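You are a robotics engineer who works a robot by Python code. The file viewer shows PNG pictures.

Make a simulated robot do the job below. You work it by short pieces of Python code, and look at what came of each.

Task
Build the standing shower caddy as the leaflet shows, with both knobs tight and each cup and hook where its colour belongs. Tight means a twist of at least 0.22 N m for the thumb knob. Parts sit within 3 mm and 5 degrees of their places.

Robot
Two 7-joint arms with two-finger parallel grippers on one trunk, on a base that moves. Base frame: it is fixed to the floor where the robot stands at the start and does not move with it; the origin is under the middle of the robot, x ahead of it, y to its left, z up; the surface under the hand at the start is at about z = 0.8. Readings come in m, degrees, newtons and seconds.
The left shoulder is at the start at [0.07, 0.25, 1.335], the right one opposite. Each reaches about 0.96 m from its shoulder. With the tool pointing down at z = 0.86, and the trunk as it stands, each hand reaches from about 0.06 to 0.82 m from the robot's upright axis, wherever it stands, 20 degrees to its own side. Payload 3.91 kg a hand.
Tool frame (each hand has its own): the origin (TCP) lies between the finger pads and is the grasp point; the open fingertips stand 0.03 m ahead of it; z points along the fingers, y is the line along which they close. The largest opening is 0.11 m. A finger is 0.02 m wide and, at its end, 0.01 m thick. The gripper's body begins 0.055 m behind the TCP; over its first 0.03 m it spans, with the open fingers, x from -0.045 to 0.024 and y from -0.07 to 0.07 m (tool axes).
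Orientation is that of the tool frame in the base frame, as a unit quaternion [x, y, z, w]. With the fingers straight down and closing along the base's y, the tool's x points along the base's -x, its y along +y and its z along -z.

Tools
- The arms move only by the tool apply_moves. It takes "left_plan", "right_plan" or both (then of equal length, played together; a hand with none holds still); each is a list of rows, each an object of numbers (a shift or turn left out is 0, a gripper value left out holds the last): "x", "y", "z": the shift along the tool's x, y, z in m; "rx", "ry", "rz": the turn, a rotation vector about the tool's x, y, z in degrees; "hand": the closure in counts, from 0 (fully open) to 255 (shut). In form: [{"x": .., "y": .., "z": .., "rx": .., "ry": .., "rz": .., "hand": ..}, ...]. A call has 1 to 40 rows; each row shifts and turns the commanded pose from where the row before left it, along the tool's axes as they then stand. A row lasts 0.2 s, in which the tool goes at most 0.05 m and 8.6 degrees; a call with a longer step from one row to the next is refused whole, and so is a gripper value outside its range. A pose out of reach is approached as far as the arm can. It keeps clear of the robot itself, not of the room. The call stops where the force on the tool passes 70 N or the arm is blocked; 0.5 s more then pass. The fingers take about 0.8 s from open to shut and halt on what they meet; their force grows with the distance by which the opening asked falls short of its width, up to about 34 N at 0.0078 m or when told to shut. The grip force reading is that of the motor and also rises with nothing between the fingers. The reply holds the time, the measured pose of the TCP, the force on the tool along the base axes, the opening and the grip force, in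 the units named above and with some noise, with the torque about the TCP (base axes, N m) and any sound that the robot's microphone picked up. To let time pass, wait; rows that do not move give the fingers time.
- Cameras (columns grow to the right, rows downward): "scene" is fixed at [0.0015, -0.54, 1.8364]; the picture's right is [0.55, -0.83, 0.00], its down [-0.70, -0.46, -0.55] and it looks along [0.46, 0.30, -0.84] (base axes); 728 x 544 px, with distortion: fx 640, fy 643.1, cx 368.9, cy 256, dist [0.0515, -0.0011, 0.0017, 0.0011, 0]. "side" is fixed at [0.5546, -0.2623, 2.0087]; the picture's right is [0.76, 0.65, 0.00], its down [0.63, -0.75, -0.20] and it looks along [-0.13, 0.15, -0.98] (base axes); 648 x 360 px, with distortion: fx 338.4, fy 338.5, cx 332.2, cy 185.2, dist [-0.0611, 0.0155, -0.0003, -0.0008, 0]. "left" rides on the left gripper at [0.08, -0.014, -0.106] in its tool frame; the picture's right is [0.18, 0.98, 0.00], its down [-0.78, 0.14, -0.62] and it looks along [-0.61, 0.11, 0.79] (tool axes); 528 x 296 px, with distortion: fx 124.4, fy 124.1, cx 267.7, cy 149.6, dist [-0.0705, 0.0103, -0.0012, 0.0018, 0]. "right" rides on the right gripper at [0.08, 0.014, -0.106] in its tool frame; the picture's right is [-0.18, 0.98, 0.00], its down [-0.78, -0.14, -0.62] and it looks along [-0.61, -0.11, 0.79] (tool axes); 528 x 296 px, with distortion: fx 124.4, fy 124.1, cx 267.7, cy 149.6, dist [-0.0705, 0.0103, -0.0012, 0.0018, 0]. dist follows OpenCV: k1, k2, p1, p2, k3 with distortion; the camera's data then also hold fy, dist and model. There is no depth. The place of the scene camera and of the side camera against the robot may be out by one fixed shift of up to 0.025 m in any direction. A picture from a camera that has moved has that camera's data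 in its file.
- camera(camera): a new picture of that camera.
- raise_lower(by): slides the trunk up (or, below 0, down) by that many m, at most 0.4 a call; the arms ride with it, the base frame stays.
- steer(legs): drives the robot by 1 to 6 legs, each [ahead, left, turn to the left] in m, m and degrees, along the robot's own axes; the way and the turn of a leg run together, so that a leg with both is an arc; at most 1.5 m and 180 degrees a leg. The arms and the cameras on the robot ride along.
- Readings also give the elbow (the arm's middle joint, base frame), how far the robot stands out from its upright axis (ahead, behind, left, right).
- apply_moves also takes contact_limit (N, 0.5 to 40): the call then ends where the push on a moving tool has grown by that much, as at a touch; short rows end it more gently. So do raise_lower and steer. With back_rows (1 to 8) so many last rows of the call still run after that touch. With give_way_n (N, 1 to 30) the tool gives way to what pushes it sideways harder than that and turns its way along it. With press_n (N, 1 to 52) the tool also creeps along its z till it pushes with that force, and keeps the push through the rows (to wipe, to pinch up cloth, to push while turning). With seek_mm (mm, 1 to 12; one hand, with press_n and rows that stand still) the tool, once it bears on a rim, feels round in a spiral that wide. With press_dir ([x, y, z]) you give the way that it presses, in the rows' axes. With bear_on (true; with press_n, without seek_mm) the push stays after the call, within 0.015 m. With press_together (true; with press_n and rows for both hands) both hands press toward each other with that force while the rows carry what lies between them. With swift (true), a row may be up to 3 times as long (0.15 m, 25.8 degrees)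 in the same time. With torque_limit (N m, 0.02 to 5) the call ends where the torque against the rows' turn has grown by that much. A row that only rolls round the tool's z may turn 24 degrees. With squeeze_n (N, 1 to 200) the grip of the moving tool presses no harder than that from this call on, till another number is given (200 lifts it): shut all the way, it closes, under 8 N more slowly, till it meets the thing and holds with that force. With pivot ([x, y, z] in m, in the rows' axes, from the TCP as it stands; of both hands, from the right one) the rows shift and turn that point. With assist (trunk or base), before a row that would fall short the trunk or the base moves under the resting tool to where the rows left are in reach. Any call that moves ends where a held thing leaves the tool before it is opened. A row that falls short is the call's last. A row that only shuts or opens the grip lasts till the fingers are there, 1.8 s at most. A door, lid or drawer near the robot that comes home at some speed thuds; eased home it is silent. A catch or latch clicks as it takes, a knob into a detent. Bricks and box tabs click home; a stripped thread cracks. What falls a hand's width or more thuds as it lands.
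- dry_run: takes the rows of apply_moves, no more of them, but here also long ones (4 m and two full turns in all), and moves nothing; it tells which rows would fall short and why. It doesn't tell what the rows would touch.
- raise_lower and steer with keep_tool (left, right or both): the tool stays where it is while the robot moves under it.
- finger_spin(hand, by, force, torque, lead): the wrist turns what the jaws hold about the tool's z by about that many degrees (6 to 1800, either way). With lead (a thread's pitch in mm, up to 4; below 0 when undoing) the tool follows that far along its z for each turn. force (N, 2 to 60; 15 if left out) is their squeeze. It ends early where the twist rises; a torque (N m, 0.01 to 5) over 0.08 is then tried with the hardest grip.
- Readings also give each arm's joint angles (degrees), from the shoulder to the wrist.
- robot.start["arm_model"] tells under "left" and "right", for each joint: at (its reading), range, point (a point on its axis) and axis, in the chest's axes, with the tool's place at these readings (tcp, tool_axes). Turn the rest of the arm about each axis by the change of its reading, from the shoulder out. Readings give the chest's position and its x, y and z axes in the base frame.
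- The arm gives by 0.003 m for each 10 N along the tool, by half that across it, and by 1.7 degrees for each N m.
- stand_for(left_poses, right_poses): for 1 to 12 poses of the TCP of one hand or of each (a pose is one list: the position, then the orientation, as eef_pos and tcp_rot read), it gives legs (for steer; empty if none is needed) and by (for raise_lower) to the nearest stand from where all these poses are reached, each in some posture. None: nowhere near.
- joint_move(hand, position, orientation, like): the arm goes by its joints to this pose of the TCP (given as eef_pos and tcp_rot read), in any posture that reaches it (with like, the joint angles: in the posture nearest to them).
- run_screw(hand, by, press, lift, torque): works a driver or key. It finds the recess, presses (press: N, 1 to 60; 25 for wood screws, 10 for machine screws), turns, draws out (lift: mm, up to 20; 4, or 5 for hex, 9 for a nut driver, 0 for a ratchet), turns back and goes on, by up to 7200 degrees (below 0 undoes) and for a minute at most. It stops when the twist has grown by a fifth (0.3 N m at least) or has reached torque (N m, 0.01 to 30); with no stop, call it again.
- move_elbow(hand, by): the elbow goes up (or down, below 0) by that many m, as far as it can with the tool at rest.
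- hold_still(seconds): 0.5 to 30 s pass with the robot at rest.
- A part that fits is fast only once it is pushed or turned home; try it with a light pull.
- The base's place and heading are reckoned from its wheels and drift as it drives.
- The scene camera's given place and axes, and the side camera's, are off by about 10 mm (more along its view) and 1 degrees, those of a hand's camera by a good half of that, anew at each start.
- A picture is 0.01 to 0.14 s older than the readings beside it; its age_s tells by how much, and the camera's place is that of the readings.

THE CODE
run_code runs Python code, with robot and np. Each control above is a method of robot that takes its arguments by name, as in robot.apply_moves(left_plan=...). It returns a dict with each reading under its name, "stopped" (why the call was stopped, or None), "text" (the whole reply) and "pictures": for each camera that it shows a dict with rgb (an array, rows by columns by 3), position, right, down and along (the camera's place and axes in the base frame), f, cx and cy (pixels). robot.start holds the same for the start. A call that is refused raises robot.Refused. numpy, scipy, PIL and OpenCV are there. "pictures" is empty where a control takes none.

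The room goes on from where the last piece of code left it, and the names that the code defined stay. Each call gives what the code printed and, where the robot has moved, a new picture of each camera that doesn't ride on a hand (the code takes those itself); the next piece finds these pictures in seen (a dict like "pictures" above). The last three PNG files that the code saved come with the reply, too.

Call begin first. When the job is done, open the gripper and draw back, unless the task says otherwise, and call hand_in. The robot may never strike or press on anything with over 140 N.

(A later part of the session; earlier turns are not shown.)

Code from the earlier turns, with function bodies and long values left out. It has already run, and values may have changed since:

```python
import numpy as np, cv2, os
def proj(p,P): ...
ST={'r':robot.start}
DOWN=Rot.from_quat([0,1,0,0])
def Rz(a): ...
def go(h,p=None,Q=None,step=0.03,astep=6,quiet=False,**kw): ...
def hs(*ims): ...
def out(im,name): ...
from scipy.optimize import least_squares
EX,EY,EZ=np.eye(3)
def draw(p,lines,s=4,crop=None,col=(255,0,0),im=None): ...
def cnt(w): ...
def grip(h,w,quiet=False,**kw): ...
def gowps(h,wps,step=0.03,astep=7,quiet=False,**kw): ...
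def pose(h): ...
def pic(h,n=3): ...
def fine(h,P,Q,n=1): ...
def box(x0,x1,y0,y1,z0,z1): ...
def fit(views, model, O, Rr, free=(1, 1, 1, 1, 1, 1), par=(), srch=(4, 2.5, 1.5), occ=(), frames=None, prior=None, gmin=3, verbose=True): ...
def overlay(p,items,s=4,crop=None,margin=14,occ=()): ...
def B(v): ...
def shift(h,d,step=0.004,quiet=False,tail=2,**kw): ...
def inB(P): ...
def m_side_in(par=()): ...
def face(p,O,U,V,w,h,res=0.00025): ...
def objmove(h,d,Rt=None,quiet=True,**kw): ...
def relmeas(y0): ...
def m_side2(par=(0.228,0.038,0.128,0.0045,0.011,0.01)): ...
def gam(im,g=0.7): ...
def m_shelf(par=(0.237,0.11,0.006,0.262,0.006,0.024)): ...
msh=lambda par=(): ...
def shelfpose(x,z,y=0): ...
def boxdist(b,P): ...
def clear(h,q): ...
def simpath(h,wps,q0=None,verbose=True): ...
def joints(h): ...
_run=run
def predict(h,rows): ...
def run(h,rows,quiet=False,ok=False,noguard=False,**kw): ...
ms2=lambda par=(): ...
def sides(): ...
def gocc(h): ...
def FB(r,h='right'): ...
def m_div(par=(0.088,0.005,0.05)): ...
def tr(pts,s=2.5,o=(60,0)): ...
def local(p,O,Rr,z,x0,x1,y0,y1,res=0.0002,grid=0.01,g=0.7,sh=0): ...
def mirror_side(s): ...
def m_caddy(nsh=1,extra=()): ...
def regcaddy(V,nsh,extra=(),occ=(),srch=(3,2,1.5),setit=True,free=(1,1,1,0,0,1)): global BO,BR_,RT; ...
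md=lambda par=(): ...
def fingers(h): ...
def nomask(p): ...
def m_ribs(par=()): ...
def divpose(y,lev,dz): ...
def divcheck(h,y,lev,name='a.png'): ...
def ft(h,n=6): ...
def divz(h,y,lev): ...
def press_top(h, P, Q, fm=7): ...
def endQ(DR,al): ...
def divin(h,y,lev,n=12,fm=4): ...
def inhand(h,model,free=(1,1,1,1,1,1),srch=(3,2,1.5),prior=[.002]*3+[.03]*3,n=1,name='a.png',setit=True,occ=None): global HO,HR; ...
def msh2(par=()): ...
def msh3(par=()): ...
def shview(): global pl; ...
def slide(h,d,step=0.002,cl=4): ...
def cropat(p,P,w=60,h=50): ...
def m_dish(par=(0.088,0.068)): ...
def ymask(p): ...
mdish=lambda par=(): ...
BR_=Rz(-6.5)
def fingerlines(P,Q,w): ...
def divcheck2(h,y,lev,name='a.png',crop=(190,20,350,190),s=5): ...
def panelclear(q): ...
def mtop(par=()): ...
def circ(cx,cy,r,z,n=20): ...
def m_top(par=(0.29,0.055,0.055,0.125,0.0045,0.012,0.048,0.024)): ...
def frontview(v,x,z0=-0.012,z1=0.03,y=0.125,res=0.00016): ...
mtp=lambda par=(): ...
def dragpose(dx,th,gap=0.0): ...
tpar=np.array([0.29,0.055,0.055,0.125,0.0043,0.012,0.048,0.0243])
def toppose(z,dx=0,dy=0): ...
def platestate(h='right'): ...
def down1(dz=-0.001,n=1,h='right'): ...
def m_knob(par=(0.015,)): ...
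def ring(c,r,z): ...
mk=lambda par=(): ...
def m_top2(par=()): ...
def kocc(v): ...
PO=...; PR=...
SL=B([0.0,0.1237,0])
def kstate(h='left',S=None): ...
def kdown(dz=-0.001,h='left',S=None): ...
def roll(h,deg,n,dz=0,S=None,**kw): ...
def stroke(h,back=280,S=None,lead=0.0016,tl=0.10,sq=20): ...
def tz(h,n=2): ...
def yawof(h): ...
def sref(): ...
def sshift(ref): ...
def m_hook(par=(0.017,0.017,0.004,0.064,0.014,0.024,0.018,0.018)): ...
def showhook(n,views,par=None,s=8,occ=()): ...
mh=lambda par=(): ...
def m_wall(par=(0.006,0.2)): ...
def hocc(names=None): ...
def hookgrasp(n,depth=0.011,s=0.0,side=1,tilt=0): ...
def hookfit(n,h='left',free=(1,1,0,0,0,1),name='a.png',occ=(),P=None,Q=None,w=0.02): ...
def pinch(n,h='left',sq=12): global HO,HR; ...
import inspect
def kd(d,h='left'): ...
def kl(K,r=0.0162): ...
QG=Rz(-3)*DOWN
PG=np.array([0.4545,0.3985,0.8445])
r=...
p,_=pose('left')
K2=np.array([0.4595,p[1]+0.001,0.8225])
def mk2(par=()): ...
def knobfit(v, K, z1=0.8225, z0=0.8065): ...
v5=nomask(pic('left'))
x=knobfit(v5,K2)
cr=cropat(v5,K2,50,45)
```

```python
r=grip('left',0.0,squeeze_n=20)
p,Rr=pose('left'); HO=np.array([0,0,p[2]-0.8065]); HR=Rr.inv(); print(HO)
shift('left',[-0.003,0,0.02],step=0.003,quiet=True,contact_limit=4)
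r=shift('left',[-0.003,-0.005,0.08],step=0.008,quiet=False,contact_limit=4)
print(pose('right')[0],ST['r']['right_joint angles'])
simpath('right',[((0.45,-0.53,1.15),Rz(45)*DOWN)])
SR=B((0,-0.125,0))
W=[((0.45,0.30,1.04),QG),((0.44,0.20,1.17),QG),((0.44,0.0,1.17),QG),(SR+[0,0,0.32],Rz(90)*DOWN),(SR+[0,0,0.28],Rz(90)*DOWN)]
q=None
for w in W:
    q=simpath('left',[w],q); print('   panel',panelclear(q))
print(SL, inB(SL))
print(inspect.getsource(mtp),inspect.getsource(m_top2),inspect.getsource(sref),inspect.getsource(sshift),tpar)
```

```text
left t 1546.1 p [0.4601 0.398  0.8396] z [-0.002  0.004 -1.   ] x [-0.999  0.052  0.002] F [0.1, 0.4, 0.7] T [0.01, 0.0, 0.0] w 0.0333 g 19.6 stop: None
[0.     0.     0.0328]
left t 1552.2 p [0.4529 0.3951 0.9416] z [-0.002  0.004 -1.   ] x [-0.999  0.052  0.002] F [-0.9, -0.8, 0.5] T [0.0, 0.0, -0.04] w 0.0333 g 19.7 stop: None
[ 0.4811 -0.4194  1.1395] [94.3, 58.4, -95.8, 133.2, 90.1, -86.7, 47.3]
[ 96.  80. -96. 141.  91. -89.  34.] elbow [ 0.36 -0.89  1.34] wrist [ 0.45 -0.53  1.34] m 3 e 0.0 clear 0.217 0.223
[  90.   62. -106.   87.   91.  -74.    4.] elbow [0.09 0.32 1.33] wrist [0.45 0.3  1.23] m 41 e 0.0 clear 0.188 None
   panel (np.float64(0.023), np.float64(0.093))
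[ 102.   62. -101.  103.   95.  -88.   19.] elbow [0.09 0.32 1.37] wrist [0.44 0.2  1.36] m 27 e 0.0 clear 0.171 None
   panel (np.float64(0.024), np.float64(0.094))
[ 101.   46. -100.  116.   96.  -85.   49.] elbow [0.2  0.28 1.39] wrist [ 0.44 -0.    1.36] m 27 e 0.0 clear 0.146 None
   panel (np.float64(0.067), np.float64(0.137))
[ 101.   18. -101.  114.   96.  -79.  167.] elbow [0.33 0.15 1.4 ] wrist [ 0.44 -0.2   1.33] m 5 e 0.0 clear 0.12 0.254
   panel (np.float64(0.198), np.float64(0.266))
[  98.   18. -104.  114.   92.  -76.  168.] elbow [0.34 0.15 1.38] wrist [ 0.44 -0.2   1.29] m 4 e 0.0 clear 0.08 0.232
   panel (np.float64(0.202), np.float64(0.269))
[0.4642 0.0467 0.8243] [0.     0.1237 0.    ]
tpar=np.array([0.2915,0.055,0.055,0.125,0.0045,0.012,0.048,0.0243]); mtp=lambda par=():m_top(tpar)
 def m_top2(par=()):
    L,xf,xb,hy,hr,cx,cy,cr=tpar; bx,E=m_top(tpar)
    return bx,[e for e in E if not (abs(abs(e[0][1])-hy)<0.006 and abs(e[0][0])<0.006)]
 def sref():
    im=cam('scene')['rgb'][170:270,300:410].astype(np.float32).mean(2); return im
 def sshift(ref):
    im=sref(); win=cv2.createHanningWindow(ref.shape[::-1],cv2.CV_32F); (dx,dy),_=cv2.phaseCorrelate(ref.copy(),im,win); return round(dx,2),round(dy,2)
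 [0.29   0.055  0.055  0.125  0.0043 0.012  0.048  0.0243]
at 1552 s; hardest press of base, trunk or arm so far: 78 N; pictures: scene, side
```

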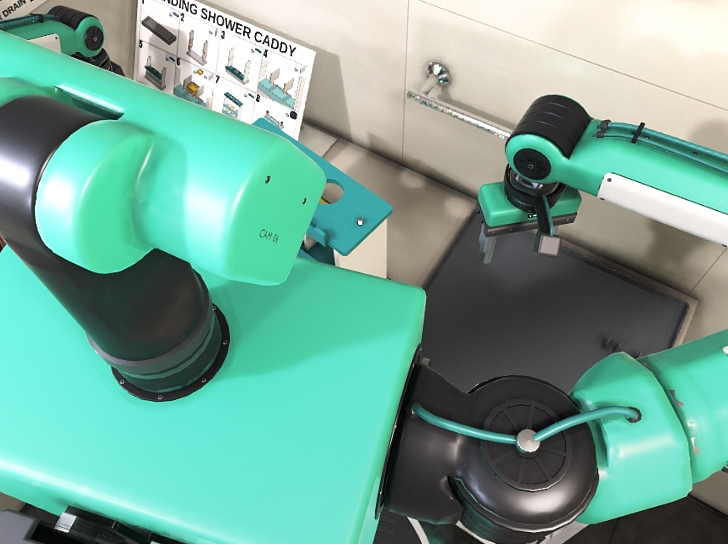

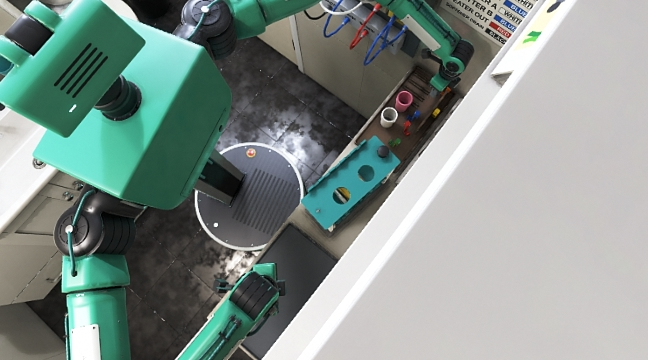

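```python
print(ST['r']['right_elbow'])
simpath('right',[((0.53,-0.50,1.13),Rz(45)*DOWN)])
r=go('right',(0.53,-0.50,1.13),Rz(45)*DOWN,step=0.02,contact_limit=8)
W=[((0.45,0.30,1.04),QG),((0.44,0.20,1.17),QG),((0.44,0.0,1.17),QG),(SR+[0.0,0.04,0.335],QG)]
r=gowps('left',W,step=0.025)
va=nomask(pic('left'))
out(gam(draw(va,[],2.4),0.8),'a.png')
```

```text
[0.4715, -0.7906, 1.3538]
[ 94.  70. -97. 127.  89. -86.  30.] elbow [ 0.41 -0.85  1.34] wrist [ 0.53 -0.5   1.32] m 11 e 0.0 clear 0.212 0.173
right t 1556.7 p [ 0.5285 -0.501   1.1313] z [-0.001  0.002 -1.   ] x [-0.707 -0.707 -0.001] F [0.8, 0.8, -0.6] T [-0.02, -0.02, 0.01] w 0.0641 g 0.0 stop: None
left t 1565.1 p [ 0.4351 -0.1565  1.1612] z [-0.004 -0.008 -1.   ] x [-0.999  0.052  0.004] F [-0.1, 0.8, 0.4] T [-0.02, -0.03, -0.03] w 0.0333 g 19.7 stop: None
at 1565 s; hardest press of base, trunk or arm so far: 78 N; pictures: scene, side, a.png
```

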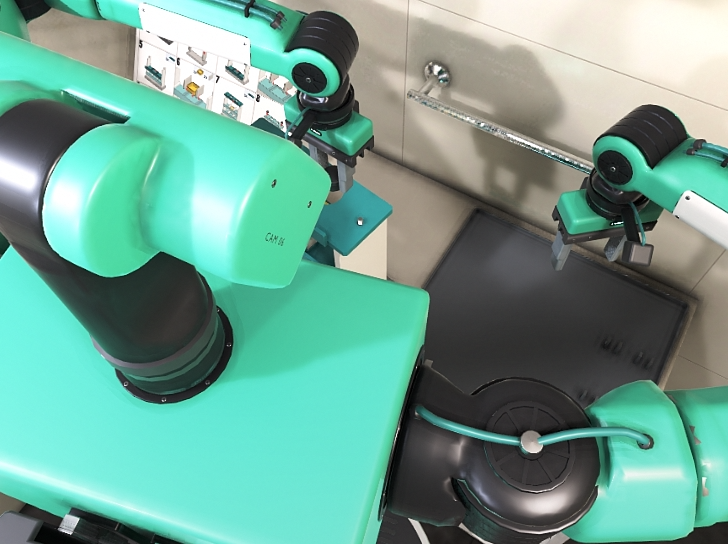

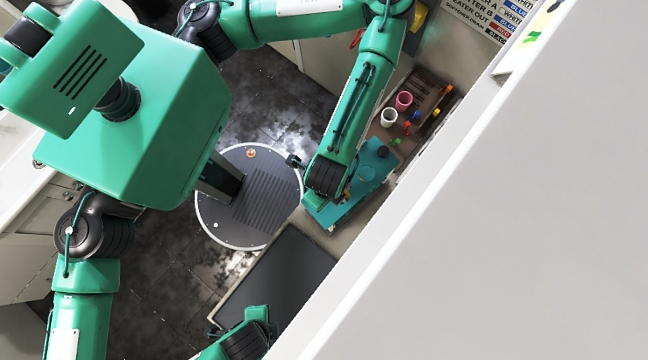

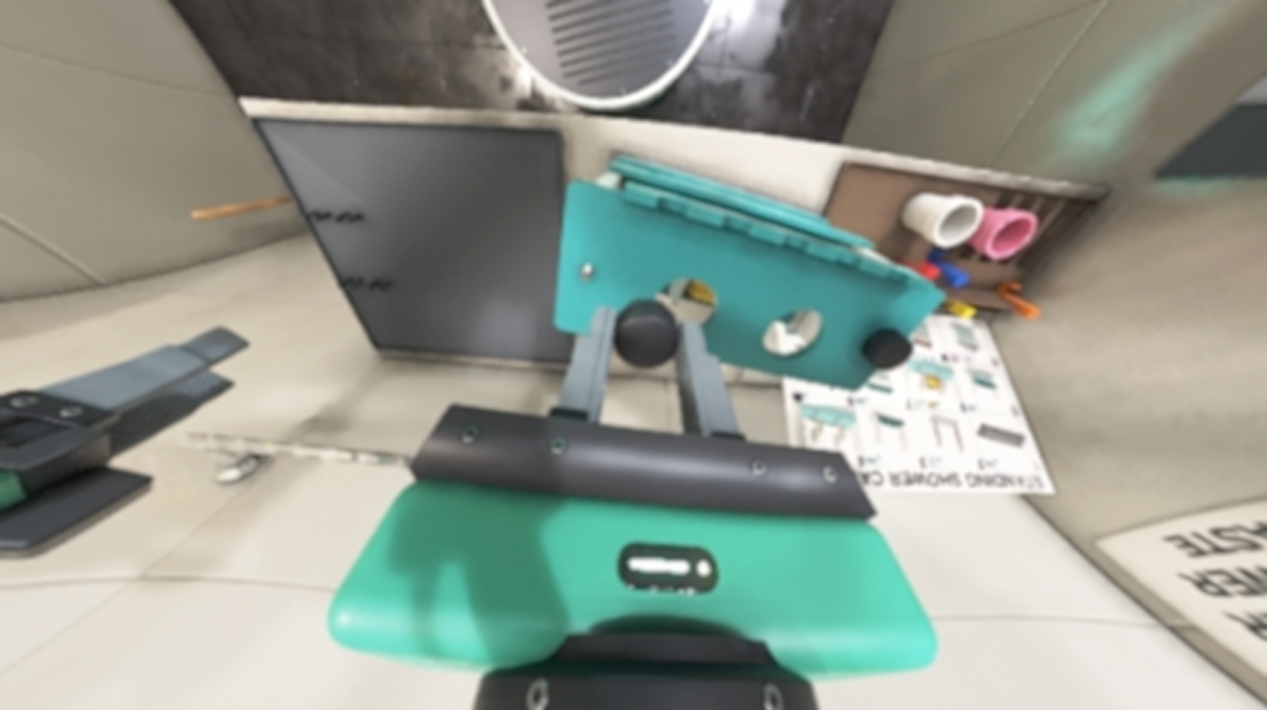

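```python
VS=[]
for yaw in (-90,-20,55):
    Q=Rz(yaw)*DOWN
    go('left',SR+[0,0,0.315]-Q.apply([0.012,0,0]),Q,step=0.02,astep=8,quiet=True)
    VS.append(nomask(pic('left')))
print(ST['r']['left_joint angles'])
def stud(S,z0=0.240,z1=0.2505,r=0.003):
    return [[S+np.array([r*np.cos(a),r*np.sin(a),z]) for a in np.linspace(0,2*np.pi,17)] for z in (z0,z1)]
res=[]
for v in VS:
    O1,R1,_=fit([v],m_top2,PO,PR,free=(1,1,0,0,0,1),occ=kocc(v)+[([box(-.017,.017,-.017,.017,0.24,0.26)],SL,BR_)],srch=(2.5,1.5,1.2))
    res.append(inB(O1+R1.apply([0,-0.1245,0]))); print(res[-1])
out(hs(*[gam(draw(v,stud(SR),14,cropat(v,SR+[0,0,0.245],20,20)),0.8) for v in VS]),'a.png')
```

```text
[101.4, 19.4, -102.0, 114.7, 96.3, -78.6, 130.9]
fit n 74 rms 0.22 O [ 0.449  -0.0768  1.0647] dO [-2.   0.2  0. ] dR [ 0.    0.   -0.64] par [] sd [0.1 0.1 0.  0.  0.  1.5]
[-0.0017 -0.1253  0.2404]
fit n 119 rms 0.25 O [ 0.4488 -0.0773  1.0647] dO [-2.1 -0.2  0. ] dR [ 0.   0.  -0.6] par [] sd [0.1 0.1 0.  0.  0.  1.1]
[-0.0017 -0.1257  0.2404]
fit n 34 rms 0.17 O [ 0.4499 -0.0784  1.0647] dO [-1.  -1.4  0. ] dR [ 0.    0.   -0.96] par [] sd [0.5 0.1 0.  0.  0.  3.4]
[-0.0012 -0.1267  0.2404]
at 1573 s; hardest press of base, trunk or arm so far: 78 N; pictures: scene, side, a.png
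```

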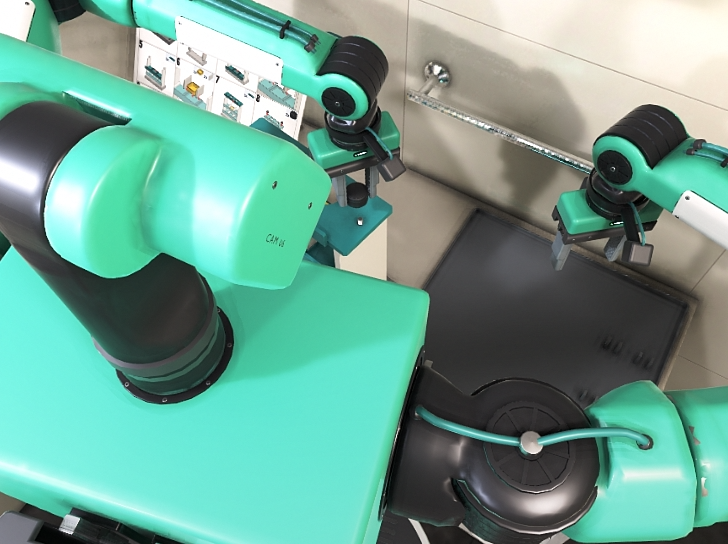

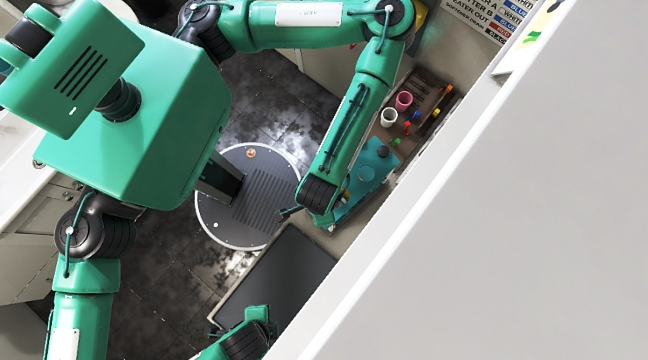

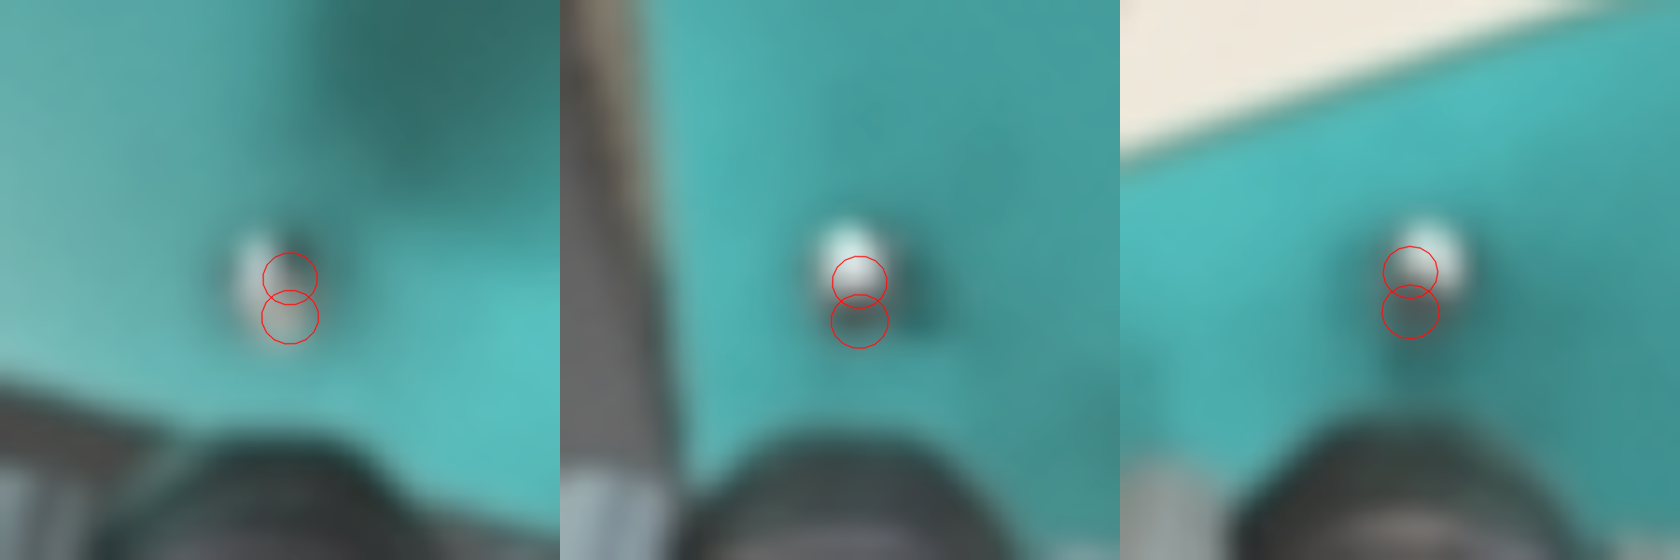

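```python
SR=B((-0.0014,-0.1258,0))
out(hs(*[gam(draw(v,stud(SR),14,cropat(v,SR+[0,0,0.245],20,20)),0.8) for v in VS]),'a.png')
for v in VS:
    K=v['tp']+v['tR'].apply(HO); x=knobfit(v,K,K[2]+0.016,K[2]); print(np.round(v['tR'].inv().apply(np.r_[x[:2],K[2]]-v['tp'])*1000,1),x[2])
QS=Rz(58)*DOWN
P=SR+[0,0,0.258]-QS.apply(HO)
go('left',P,QS,step=0.01,quiet=True); print(fine('left',P,QS,2))
F0,T0=ft('left',4); ref=sref()
print(kstate('left',SR))
F,T=kdown(-0.003,S=SR)
for i in range(14):
    F,T=kdown(S=SR)
    if F[2]>2.5: break
```

```text
[-0.8  0.4 32.8] 0.016932210438647968
[-0.5  0.5 32.8] 0.0166655042225707
[-0.7  0.6 32.8] 0.016507145564493793
(array([ 0. , -0.1,  0.1]), array([0.08, 0.17, 0.14]))
[ -0.1  -0.3 258.2]
[ -0.3  -0.1 254.8] F [-0.3  0.3 -1. ] T [ 0.03 -0.02  0.  ] []
[ -0.1  -0.2 252.8] F [ 0.7 -0.   0.8] T [-0.03  0.02  0.03] []
[ -0.3   0.4 252.8] F [-0.6  1.   0.1] T [-0.01 -0.03  0.02] []
[ -0.4   0.3 251.8] F [-0.7  0.2 -0.3] T [0.02 0.03 0.02] []
[ -0.   -1.1 250.8] F [-0.1  0.2 -0.3] T [ 0.04 -0.02 -0.03] []
[ -1.1   0.6 250.1] F [ 0.1  1.  -0.3] T [0.   0.01 0.  ] []
[  0.3   0.3 248.6] F [-0.1  0.7 -0.1] T [-0.01  0.    0.01] []
[  0.6   0.2 248.2] F [1.4 1.4 1.4] T [ 0.05 -0.04  0.  ] []
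[  0.3   0.6 246. ] F [1.8 1.5 0.1] T [ 0.02 -0.03 -0.01] []
[  0.4   0.4 246.1] F [ 0.8  1.4 -0.1] T [ 0.01 -0.    0.  ] []
[  0.5   0.1 245.7] F [1.3 1.4 0.4] T [ 0.04 -0.06  0.  ] []
[  0.9   0.9 244. ] F [0.4 1.6 2.8] T [ 0.05  0.01 -0.01] []
at 1591 s; hardest press of base, trunk or arm so far: 78 N; pictures: scene, side, a.png
```

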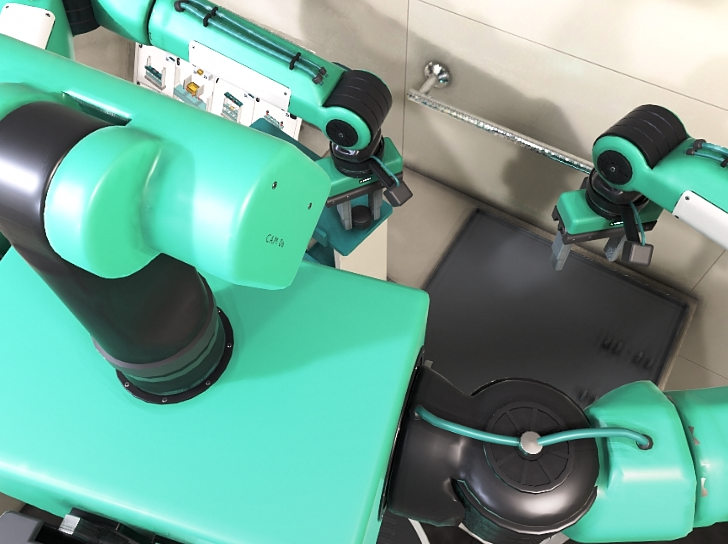

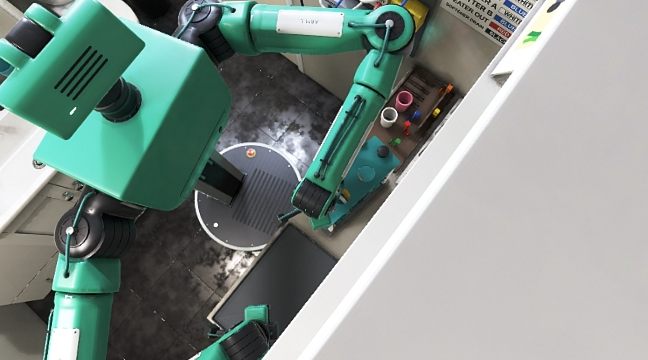

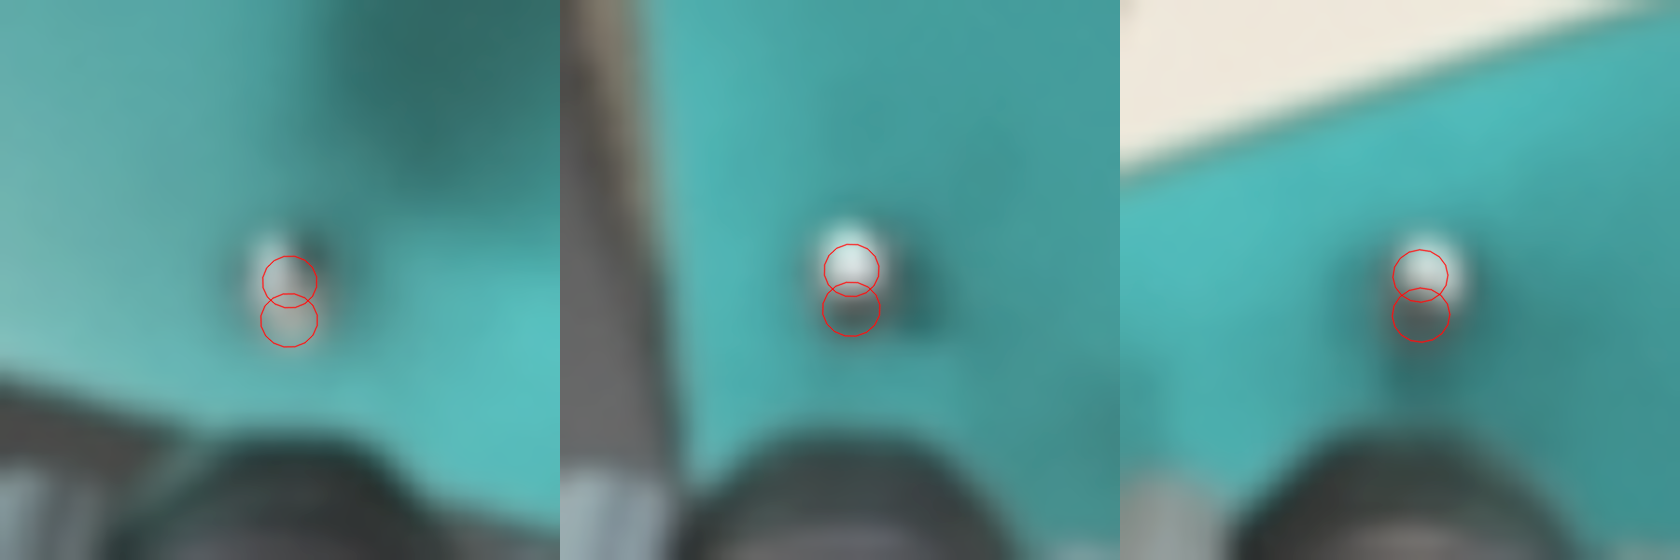

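```python
shift('left',BR_.apply([0.0003,0.0005,-0.0005]),quiet=True,tail=4); print(kstate('left',SR),ft('left',2)[0]-F0)
for i in range(4):
    r=roll('left',68,7,dz=0.0016*68/360,S=SR,torque_limit=0.10)
    if r['stopped']: break
print(sshift(ref))
```

```text
[  0.9   1.1 244. ] [1.75 0.75 2.62]
[  1.    1.6 244.1] F [ 2.5 -0.4  2.7] T [-0.02 -0.04  0.01] q7 68.8 w 0.0333 None []
[  0.3   0.3 243.8] F [1.2 0.5 2.9] T [ 0.01 -0.05  0.02] q7 0.8 w 0.0333 None []
[ -0.6  -0.3 244.3] F [-1.9  0.4  0. ] T [-0.03 -0.05 -0.04] q7 -66.9 w 0.0333 None []
[ -0.5  -0.1 244.1] F [-0.4  0.8  2.9] T [ 0.05 -0.06  0.05] q7 -135.0 w 0.0333 None []
(0.13, 0.09)
at 1602 s; hardest press of base, trunk or arm so far: 78 N; pictures: scene, side
```

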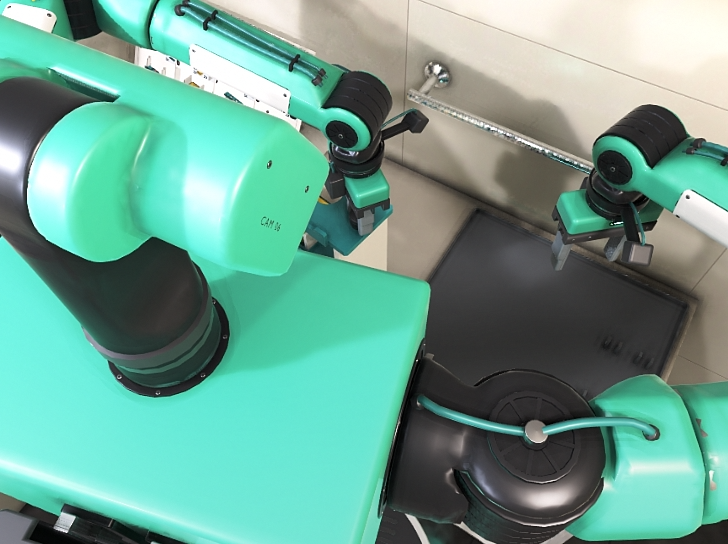

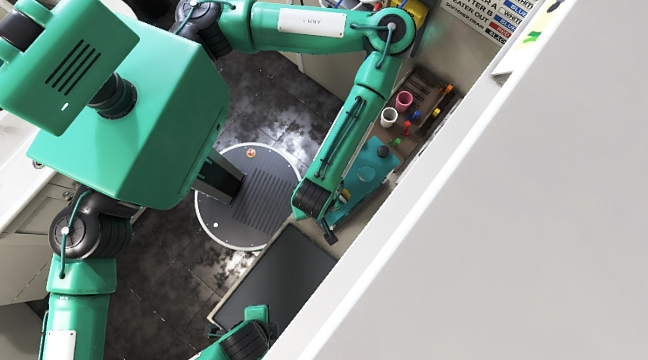

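```python
r=stroke('left',back=272,S=SR)
print(sshift(ref))
if not r['stopped']:
    for dz in (0.001,0.001): F,T=kdown(dz,S=SR)
    for dz in (-0.001,-0.001): F,T=kdown(dz,S=SR)
```

```text
[  0.8   0.  243.4] F [ 1.7 -0.4  2.6] T [-0.03 -0.02  0.  ] q7 69.4 w 0.0333 None []
[  0.5   0.4 243.1] F [ 2.  -0.4  2.4] T [-0.02 -0.06  0.02] q7 1.2 w 0.0333 None []
[  0.6   0.7 243.1] F [1.5 0.4 3.3] T [-0.05 -0.02  0.03] q7 -67.0 w 0.0333 None []
[  0.8   0.6 242.7] F [ 1.2 -0.7  0.2] T [-0.01 -0.06 -0.03] q7 -134.7 w 0.0333 None []
(-0.01, -0.03)
[  0.5   0.8 243.7] F [-0.4  0.  -5.3] T [-0.05  0.01  0.02] []
[  1.1   1.  242.4] F [ 0.5  0.4 -5.8] T [-0.01 -0.02 -0.04] []
[  1.1   0.8 242.1] F [ 0.4  0.6 -4.2] T [-0.01 -0.01 -0.01] []
[  1.1   1.  242.1] F [ 1.2 -0.4 -0.5] T [-0.02 -0.05 -0.01] []
at 1621 s; hardest press of base, trunk or arm so far: 78 N; pictures: scene, side
```

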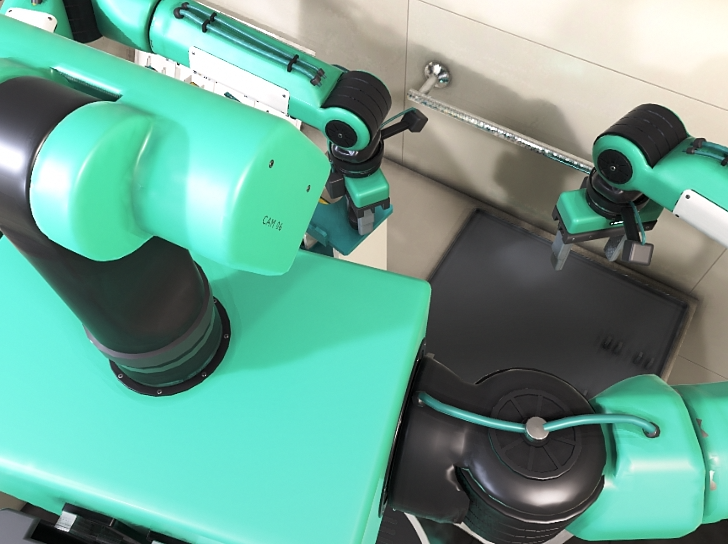

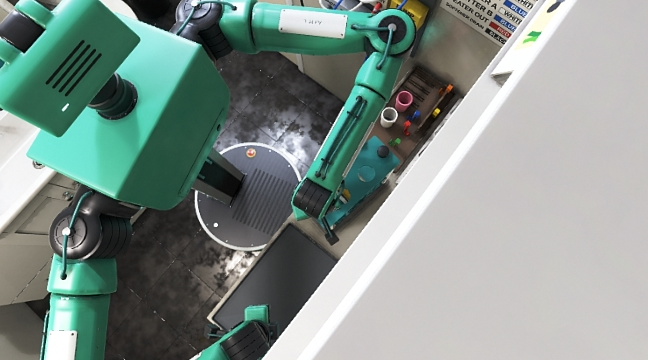

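```python
for k in range(4):
    r=stroke('left',back=272,S=SR,lead=0.0012)
    print('stroke',k,sshift(ref))
    if r['stopped']: break
print(tz('left',3))
```

```text
[  0.5   0.1 243.3] F [-2.2  0.5  0.1] T [0.01 0.11 0.  ] q7 69.1 w 0.0331 None []
[  0.    0.  242.9] F [ 1.6 -0.9  0.2] T [-0.01 -0.07 -0.03] q7 1.4 w 0.0331 None []
[  0.5  -0.8 243. ] F [-0.7  1.1  0.6] T [-0.02 -0.02 -0.04] q7 -66.6 w 0.0331 None []
[  0.8  -0.3 241.8] F [-0.2  0.1 -0.1] T [-0.02 -0.05 -0.02] q7 -134.7 w 0.0331 None []
stroke 0 (0.16, 0.05)
[ -0.1  -0.3 244. ] F [-0.4  1.7  3.3] T [ 0.05  0.06 -0.02] q7 69.3 w 0.0324 None []
[  0.4   0.6 243.6] F [-0.6  1.4  2.3] T [ 0.06 -0.02 -0.04] q7 1.4 w 0.0324 None []
[ -0.1   0.1 243.1] F [-0.8  1.3  1.9] T [-0.02 -0.02 -0.03] q7 -66.5 w 0.0331 None []
[  0.8  -0.6 242.9] F [ 0.4  1.5 -0.3] T [-0.04  0.01 -0.04] q7 -134.3 w 0.0331 None []
stroke 1 (0.22, -0.33)
[ -0.2   0.4 243. ] F [2.8 1.  0.6] T [ 0.07 -0.08 -0.01] q7 69.6 w 0.0326 None []
[ -0.5   0.  243.3] F [-0.1  0.8  2.3] T [ 0.01 -0.   -0.05] q7 1.8 w 0.0326 None []
[ -0.8  -0.1 243.1] F [-0.8  0.7 -0.9] T [-0.    0.02 -0.03] q7 -66.4 w 0.0326 None []
[  0.9   0.5 243.6] F [ 2.6 -0.6 -0.8] T [-0.04 -0.05 -0.02] q7 -134.3 w 0.0326 None []
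stroke 2 (0.91, -0.96)
[  0.7   0.6 241.5] F [-2.   1.6  0.4] T [ 0.05  0.06 -0.01] q7 69.3 w 0.0325 None []
left t 1673.3 p [ 0.4363 -0.2009  1.0993] z [-0.006  0.001 -1.   ] x [-0.961  0.277  0.006] F [0.4, 1.3, 0.1] T [-0.01, -0.02, -0.12] w 0.0322 g 18.8 stop: stopped in row 3 (left hand): the torque grew by the amount asked; the commanded pose is now the measured one
[  1.3   0.1 241.9] F [0.1 1.6 0.2] T [-0.01 -0.02 -0.12] q7 62.3 w 0.0322 stopped in row 3 (left hand): the torque grew by the amount asked; the commanded pose is now the measured one []
stroke 3 (1.22, -0.55)
(np.float64(-0.111), array([ 1.7,  1.1, -0.1]))
at 1675 s; hardest press of base, trunk or arm so far: 78 N; pictures: scene, side
```

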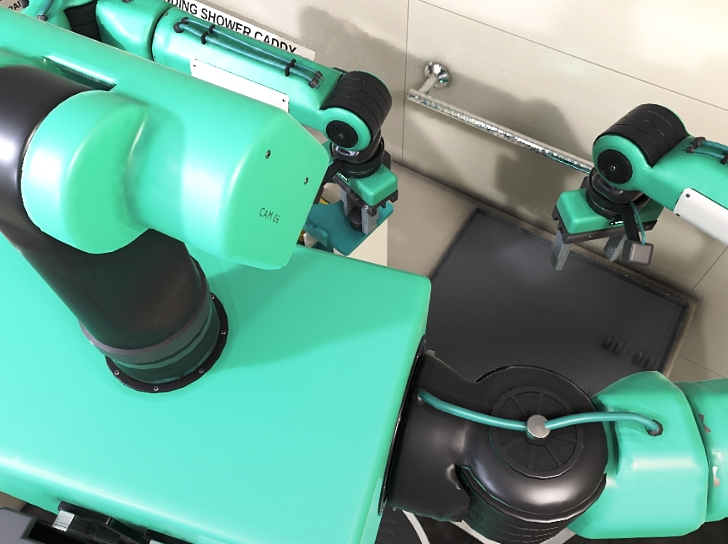

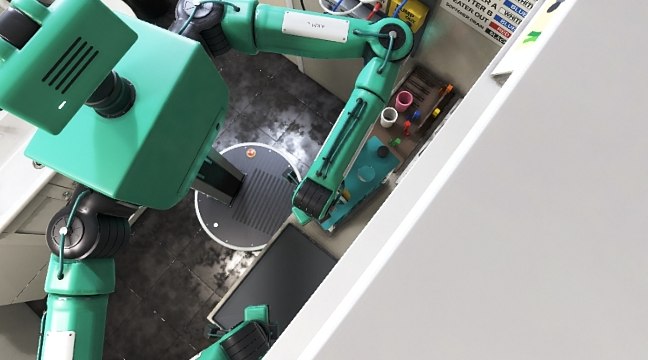

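```python
print([ (k,ST['r'][k]) for k in ST['r'] if 'chest' in k])
grip('left',0.042,quiet=True)
P=SR+[0.0003,0.0003,0.2398]+[0,0,HO[2]]
Q=Rz(yawof(pose('left')[1]))*DOWN if False else pose('left')[1]
xq=Q.apply(EX); yaw=np.degrees(np.arctan2(-xq[1],-xq[0])); Q=Rz(yaw+30)*DOWN
go('left',P,Q,step=0.002,quiet=True); print(fine('left',P,Q))
F0,T0=ft('left',6); print(F0,T0)
run('left',[{'hand':255}],quiet=False,squeeze_n=200)
ref=sref(); print(tz('left',2))
tot=0
for i in range(14):
    r=_run('left',[{'rz':2.5},{'rz':2.5},{},{}],True,False); tot+=5
    t,F=tz('left',2); print(tot,t,F,r['left_joint angles'][6],r['left_width'],sshift(ref),[l for l in r['text'].split('\n') if 'crack' in l.lower() or 'sound' in l.lower()])
    if t<-0.29: break
```

```text
[('chest position', [0.0197, -0.3267, 1.3537]), ('chest axes', [[0.9534, 0.3016, -0.0038], [-0.3016, 0.9534, 0.0012], [0.0039, 0.0, 1.0]])]
(array([-0.2, -0.3,  0. ]), array([-0.08,  0.11,  0.08]))
[-0.17 -0.12  0.32] [ 0.008 -0.008  0.01 ]
left t 1681.8 p [ 0.4346 -0.2019  1.0977] z [ 0.003  0.004 -1.   ] x [-0.97  -0.244 -0.004] F [0.6, 1.6, -0.3] T [0.01, 0.03, 0.03] w 0.0322 g 34.1 stop: None
(np.float64(-0.01), array([ 0.3,  1. , -0. ]))
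5 0.07 [-3.4  0.1 -0.6] 88.1 0.032 (-0.37, 0.27) []
10 0.135 [-1.   1.2  0.1] 83.1 0.032 (-0.8, 0.57) []
15 0.145 [-1.   2.4 -0.5] 78.2 0.032 (-0.4, 0.05) []
20 0.175 [-0.5  2.  -0.2] 73.2 0.032 (-0.23, -0.11) []
25 0.19 [-0.8  2.  -0.4] 68.5 0.032 (-0.24, -0.22) []
30 0.185 [-1.2  1.9  0.4] 63.0 0.032 (-0.28, -0.37) []
35 0.24 [-2.2  0.4  0.4] 58.3 0.032 (0.0, -0.92) []
40 0.205 [-0.8  0.8  0.2] 53.3 0.032 (-0.1, -0.02) []
45 0.29 [-0.5  1.8  0.2] 48.5 0.032 (-0.87, 0.04) []
50 0.34 [-0.2  2.3 -0.2] 43.6 0.032 (-0.54, 0.28) []
55 0.34 [-0.8  1.5  0.2] 38.7 0.032 (0.38, 0.21) []
60 0.345 [-0.6  2.1  0.6] 33.4 0.032 (-0.34, 0.25) []
65 0.375 [-0.6  2.5  0.2] 28.7 0.032 (0.01, -0.3) []
70 0.405 [-0.8  1.7  0.2] 23.7 0.032 (0.46, -0.05) []
at 1710 s; hardest press of base, trunk or arm so far: 78 N; pictures: scene, side
```

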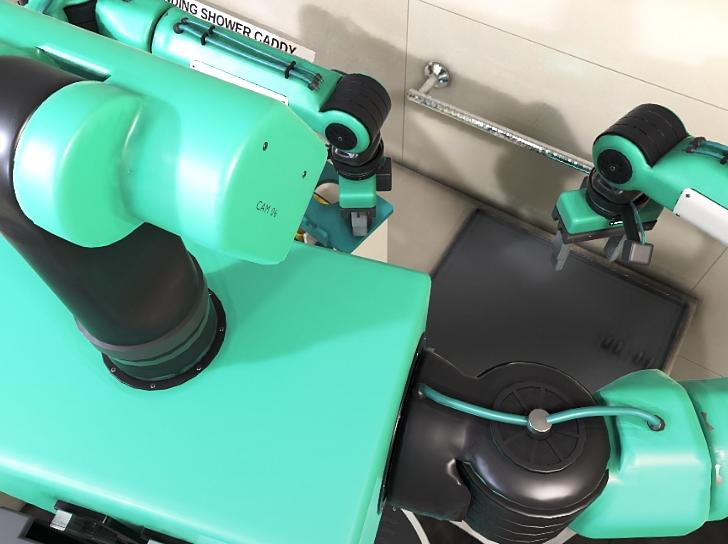

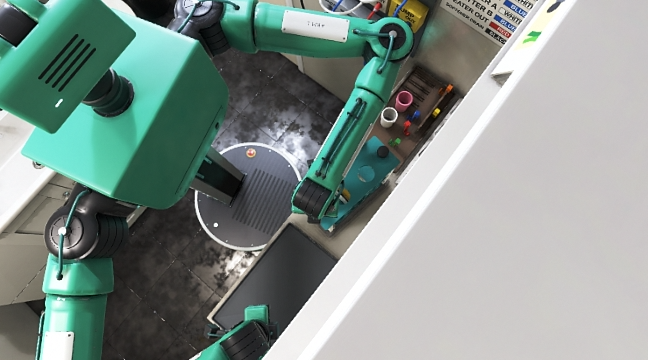

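```python
print(tz('left',6)); print(ST['r']['text'])
grip('left',0.046,quiet=False)
r=shift('left',[0,0,0.05],step=0.006,quiet=False)
Q=Rz(-6.5)*DOWN
go('left',B((-0.0,-0.02,0.33)),Q,step=0.02,quiet=True)
va=nomask(pic('left'))
KOCC=[([box(-.017,.017,-.017,.017,0.24,0.26)],S,BR_) for S in (SL,SR)]
O1,R1,_=fit([va],m_top2,PO,PR,free=(1,1,1,0,0,1),occ=fingers('left')+KOCC,srch=(2.5,1.5,1.2)); print(inB(O1),(BR_.inv()*R1).as_rotvec(degrees=True))
out(overlay(va,[(m_top2(),O1,R1)],5,occ=fingers('left')+KOCC),'a.png')
```

```text
(np.float64(0.22), array([-0.2,  1.8, -0. ]))
t: 1712.7
left_eef_pos: [0.4341, -0.2003, 1.097]
left_tcp_rot: [0.465, 0.885, 0.0, 0.001]
left_wrist_force: [-0.2, 1.2, 0.4]
left_mean force: [-0.13, 1.83, -0.32]
left_ft_torque: [-0.02, -0.01, 0.2]
left_width: 0.032
left_gripper_force: 34.6
left_joint angles: [87.5, 19.0, -98.5, 114.6, 83.7, -82.6, 23.1]
left_elbow: [0.336, 0.1541, 1.3391]
right_eef_pos: [0.5299, -0.5004, 1.1307]
right_tcp_rot: [-0.382, 0.924, 0.002, -0.002]
right_wrist_force: [-0.7, -0.1, 0.2]
right_mean force: [0.4, 0.06, 0.45]
right_ft_torque: [-0.02, -0.01, 0.03]
right_width: 0.0641
right_gripper_force: 0.1
right_joint angles: [88.2, 70.6, -94.2, 128.1, 86.0, -85.7, 30.2]
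right_elbow: [0.4139, -0.8527, 1.3502]
trunk travel left (down, up): [-0.793, 0.147]
robot x, y, heading: [0.0159, -0.3258, 17.3]
stands out: [0.522, 0.29, 0.426, 0.695]
chest position: [0.0188, -0.3279, 1.3578]
chest axes: [[0.9534, 0.3016, -0.0036], [-0.3016, 0.9534, 0.001], [0.0037, 0.0001, 1.0]]
hardest press of base, trunk or arm so far: 78 N
stops so far: 2
left t 1713.2 p [ 0.434  -0.201   1.0973] z [ 0.005 -0.003 -1.   ] x [-0.56   0.829 -0.005] F [0.1, 0.5, -0.2] T [0.02, -0.03, 0.04] w 0.0461 g 0.1 stop: None
left t 1715.5 p [ 0.4341 -0.2012  1.1477] z [ 0.005 -0.003 -1.   ] x [-0.56   0.829 -0.005] F [-0.6, -0.7, 0.0] T [0.02, 0.0, -0.01] w 0.0461 g 0.2 stop: None
fit n 106 rms 0.24 O [ 0.4503 -0.0766  1.0643] dO [-0.7  0.4 -0.4] dR [ 0.    0.   -0.28] par [] sd [0.2 0.1 0.2 0.  0.  1.2]
[ 0.0001 -0.0004  0.24  ] [0.     0.     0.1262]
at 1718 s; hardest press of base, trunk or arm so far: 78 N; pictures: scene, side, a.png
```

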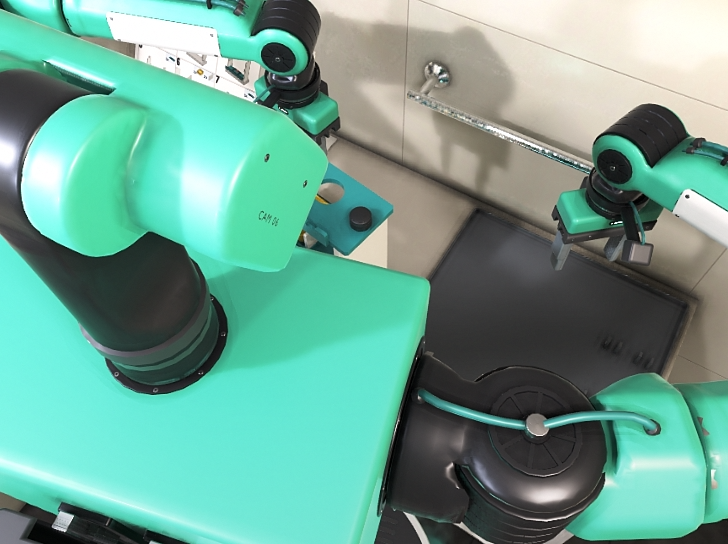

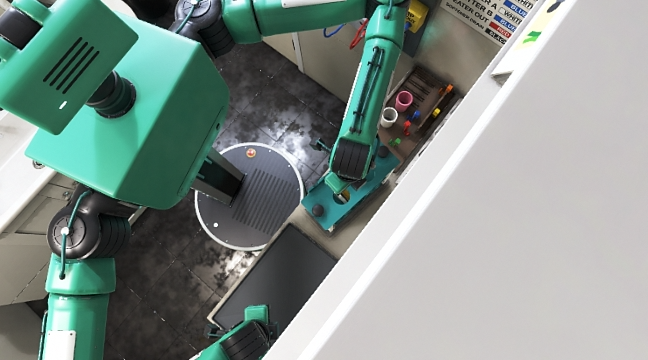

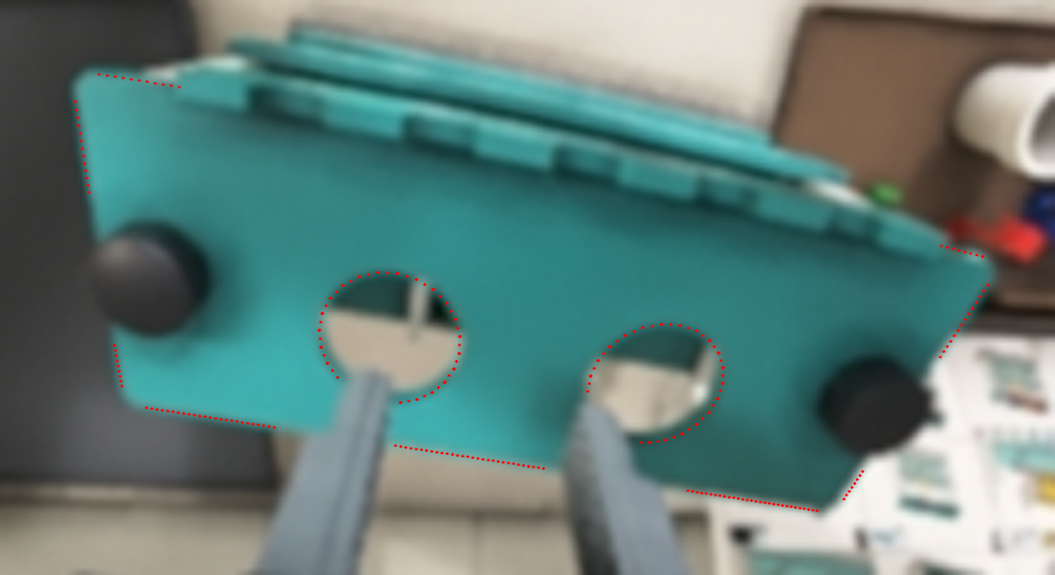

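```python
PO,PR=O1,R1
def kcheck(S,yaw,lim=0.28):
    global F0,T0
    Q=Rz(yaw)*DOWN; P=S+[0,0,0.2400+0.0328]
    grip('left',0.05,quiet=True)
    go('left',P+[0,0,0.05],Q,step=0.02,quiet=True)
    go('left',P+[0,0,0.025],Q,step=0.01,quiet=True); fine('left',P+[0,0,0.025],Q)
    v=nomask(pic('left')); x=knobfit(v,S,S[2]+0.256,S[2]+0.240); print('knob',inB(np.r_[x[:2],0]),x[2])
    r=go('left',P,Q,step=0.004,contact_limit=3,quiet=True); print(r['stopped'],fine('left',P,Q))
    F0,T0=ft('left',5)
    run('left',[{'hand':255}],quiet=False,squeeze_n=200); print(tz('left',2))
    tot=0
    for i in range(8):
        r=_run('left',[{'rz':1.5},{},{}],True,False); tot+=1.5
        t0=r['left_ft_torque'][2]-T0[2]; t,F=tz('left',3); print(tot,round(t0,2),t,F,r['left_joint angles'][6],r['left_width'],[l for l in r['text'].split('\n') if 'crack' in l.lower() or 'sound' in l.lower()])
        if abs(t)>lim: break
    grip('left',0.05,quiet=True); shift('left',[0,0,0.05],step=0.008,quiet=True)
kcheck(SR,-6)
```

```text
knob [-0.0001 -0.1257 -0.8243] 0.016507363949622593
None (array([ 0. , -0. , -0.1]), array([-0.06,  0.  ,  0.19]))
left t 1728.4 p [ 0.4356 -0.2007  1.0974] z [-0.002 -0.002 -1.   ] x [-0.995  0.102  0.002] F [-1.2, 1.1, 0.2] T [0.0, 0.06, 0.03] w 0.0331 g 33.5 stop: None
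(np.float64(-0.004), array([ 0.1,  2.1, -0.2]))
1.5 0.4 0.276 [-0.4  2.1  0. ] 71.8 0.0331 []
3.0 0.35 0.263 [-0.2  1.4 -0.4] 70.2 0.0331 []
4.5 0.34 0.286 [0.1 1.7 0.3] 68.5 0.0331 []
at 1739 s; hardest press of base, trunk or arm so far: 78 N; pictures: scene, side
```

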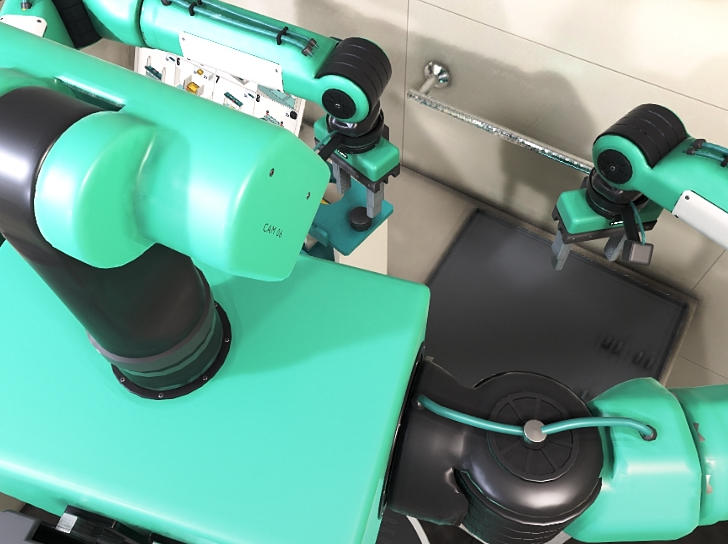

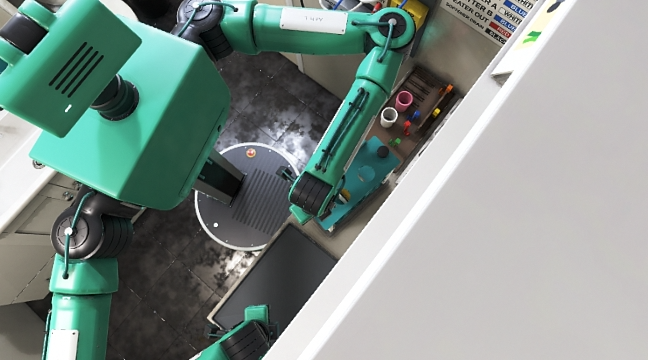

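```python
go('left',SL+[0,0,0.33],Rz(-6)*DOWN,step=0.025,quiet=True)
kcheck(SL,-6,lim=0.24)
```

```text
knob [ 0.001   0.124  -0.8243] 0.016339185748602405
None (array([0.2, 0.2, 0.1]), array([0.28, 0.24, 0.39]))
left t 1751.0 p [0.4638 0.0456 1.0969] z [ 0.002  0.006 -1.   ] x [-0.995  0.098 -0.002] F [0.6, -0.6, 1.5] T [-0.02, -0.01, 0.0] w 0.0325 g 34.1 stop: None
(np.float64(0.017), array([ 0.2, -0.7,  2.3]))
1.5 0.4 0.319 [-1.  -1.9  0.1] 38.6 0.0323 []
at 1757 s; hardest press of base, trunk or arm so far: 78 N; pictures: scene, side
```

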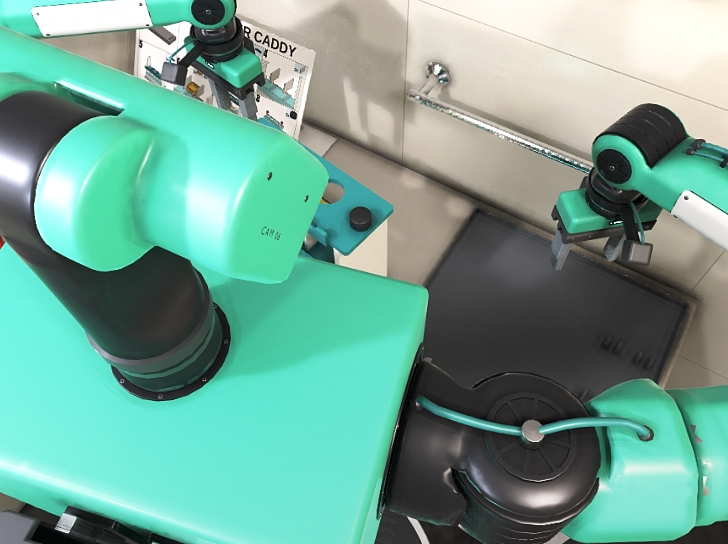

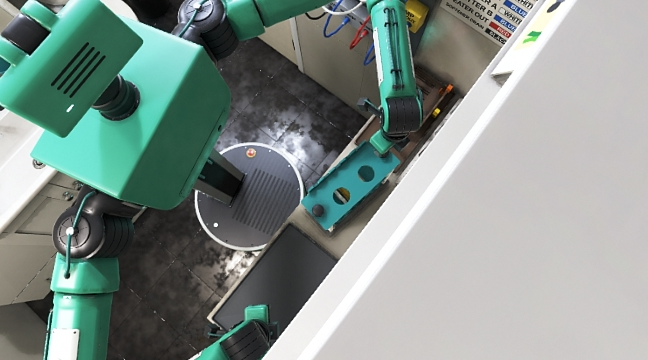

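```python
W=[((0.45,0.17,1.15),DOWN),((0.43,0.23,1.05),Rz(-45)*DOWN),((0.40,0.21,0.97),Rz(-90)*DOWN)]
q=None
for w in W:
    q=simpath('left',[w],q); print('   panel',panelclear(q))
W2=[((0.41,0.26,0.97),Rz(-90)*DOWN),((0.43,0.275,0.97),DOWN),((0.40,0.33,0.97),Rz(90)*DOWN),((0.40,0.27,0.97),Rz(90)*DOWN)]
for w in W2:
    q=simpath('left',[w],q); print('   panel',panelclear(q))
```

```text
[ 93.  60. -94. 104.  91. -89.  26.] elbow [0.11 0.32 1.35] wrist [0.45 0.17 1.34] m 26 e 0.0 clear 0.126 None
   panel (np.float64(0.028), np.float64(0.098))
[ 85.  64. -98.  99.  86. -78. -27.] elbow [0.08 0.32 1.32] wrist [0.43 0.23 1.24] m 28 e 0.0 clear 0.124 None
   panel (np.float64(0.021), np.float64(0.091))
[  79.   64. -103.  102.   80.  -69.  -68.] elbow [0.07 0.32 1.3 ] wrist [0.4  0.21 1.16] m 38 e 0.0 clear 0.085 None
   panel (np.float64(0.022), np.float64(0.092))
[  79.   65. -102.   94.   83.  -68.  -76.] elbow [0.07 0.32 1.3 ] wrist [0.41 0.26 1.16] m 43 e 0.0 clear 0.091 None
   panel (np.float64(0.022), np.float64(0.092))
[ 77.  63. -99.  89.  84. -69.  11.] elbow [0.09 0.32 1.29] wrist [0.43 0.27 1.16] m 45 e 0.0 clear 0.137 None
   panel (np.float64(0.025), np.float64(0.095))
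[ 76.  67. -98.  86.  86. -69.  93.] elbow [0.05 0.33 1.29] wrist [0.4  0.33 1.16] m 46 e 0.0 clear 0.157 None
   panel (np.float64(0.019), np.float64(0.089))
[ 76.  67. -98.  95.  82. -69. 102.] elbow [0.06 0.33 1.29] wrist [0.4  0.27 1.16] m 46 e 0.0 clear 0.145 None
   panel (np.float64(0.02), np.float64(0.09))
at 1757 s; hardest press of base, trunk or arm so far: 78 N; pictures: none, as the robot has not moved
```

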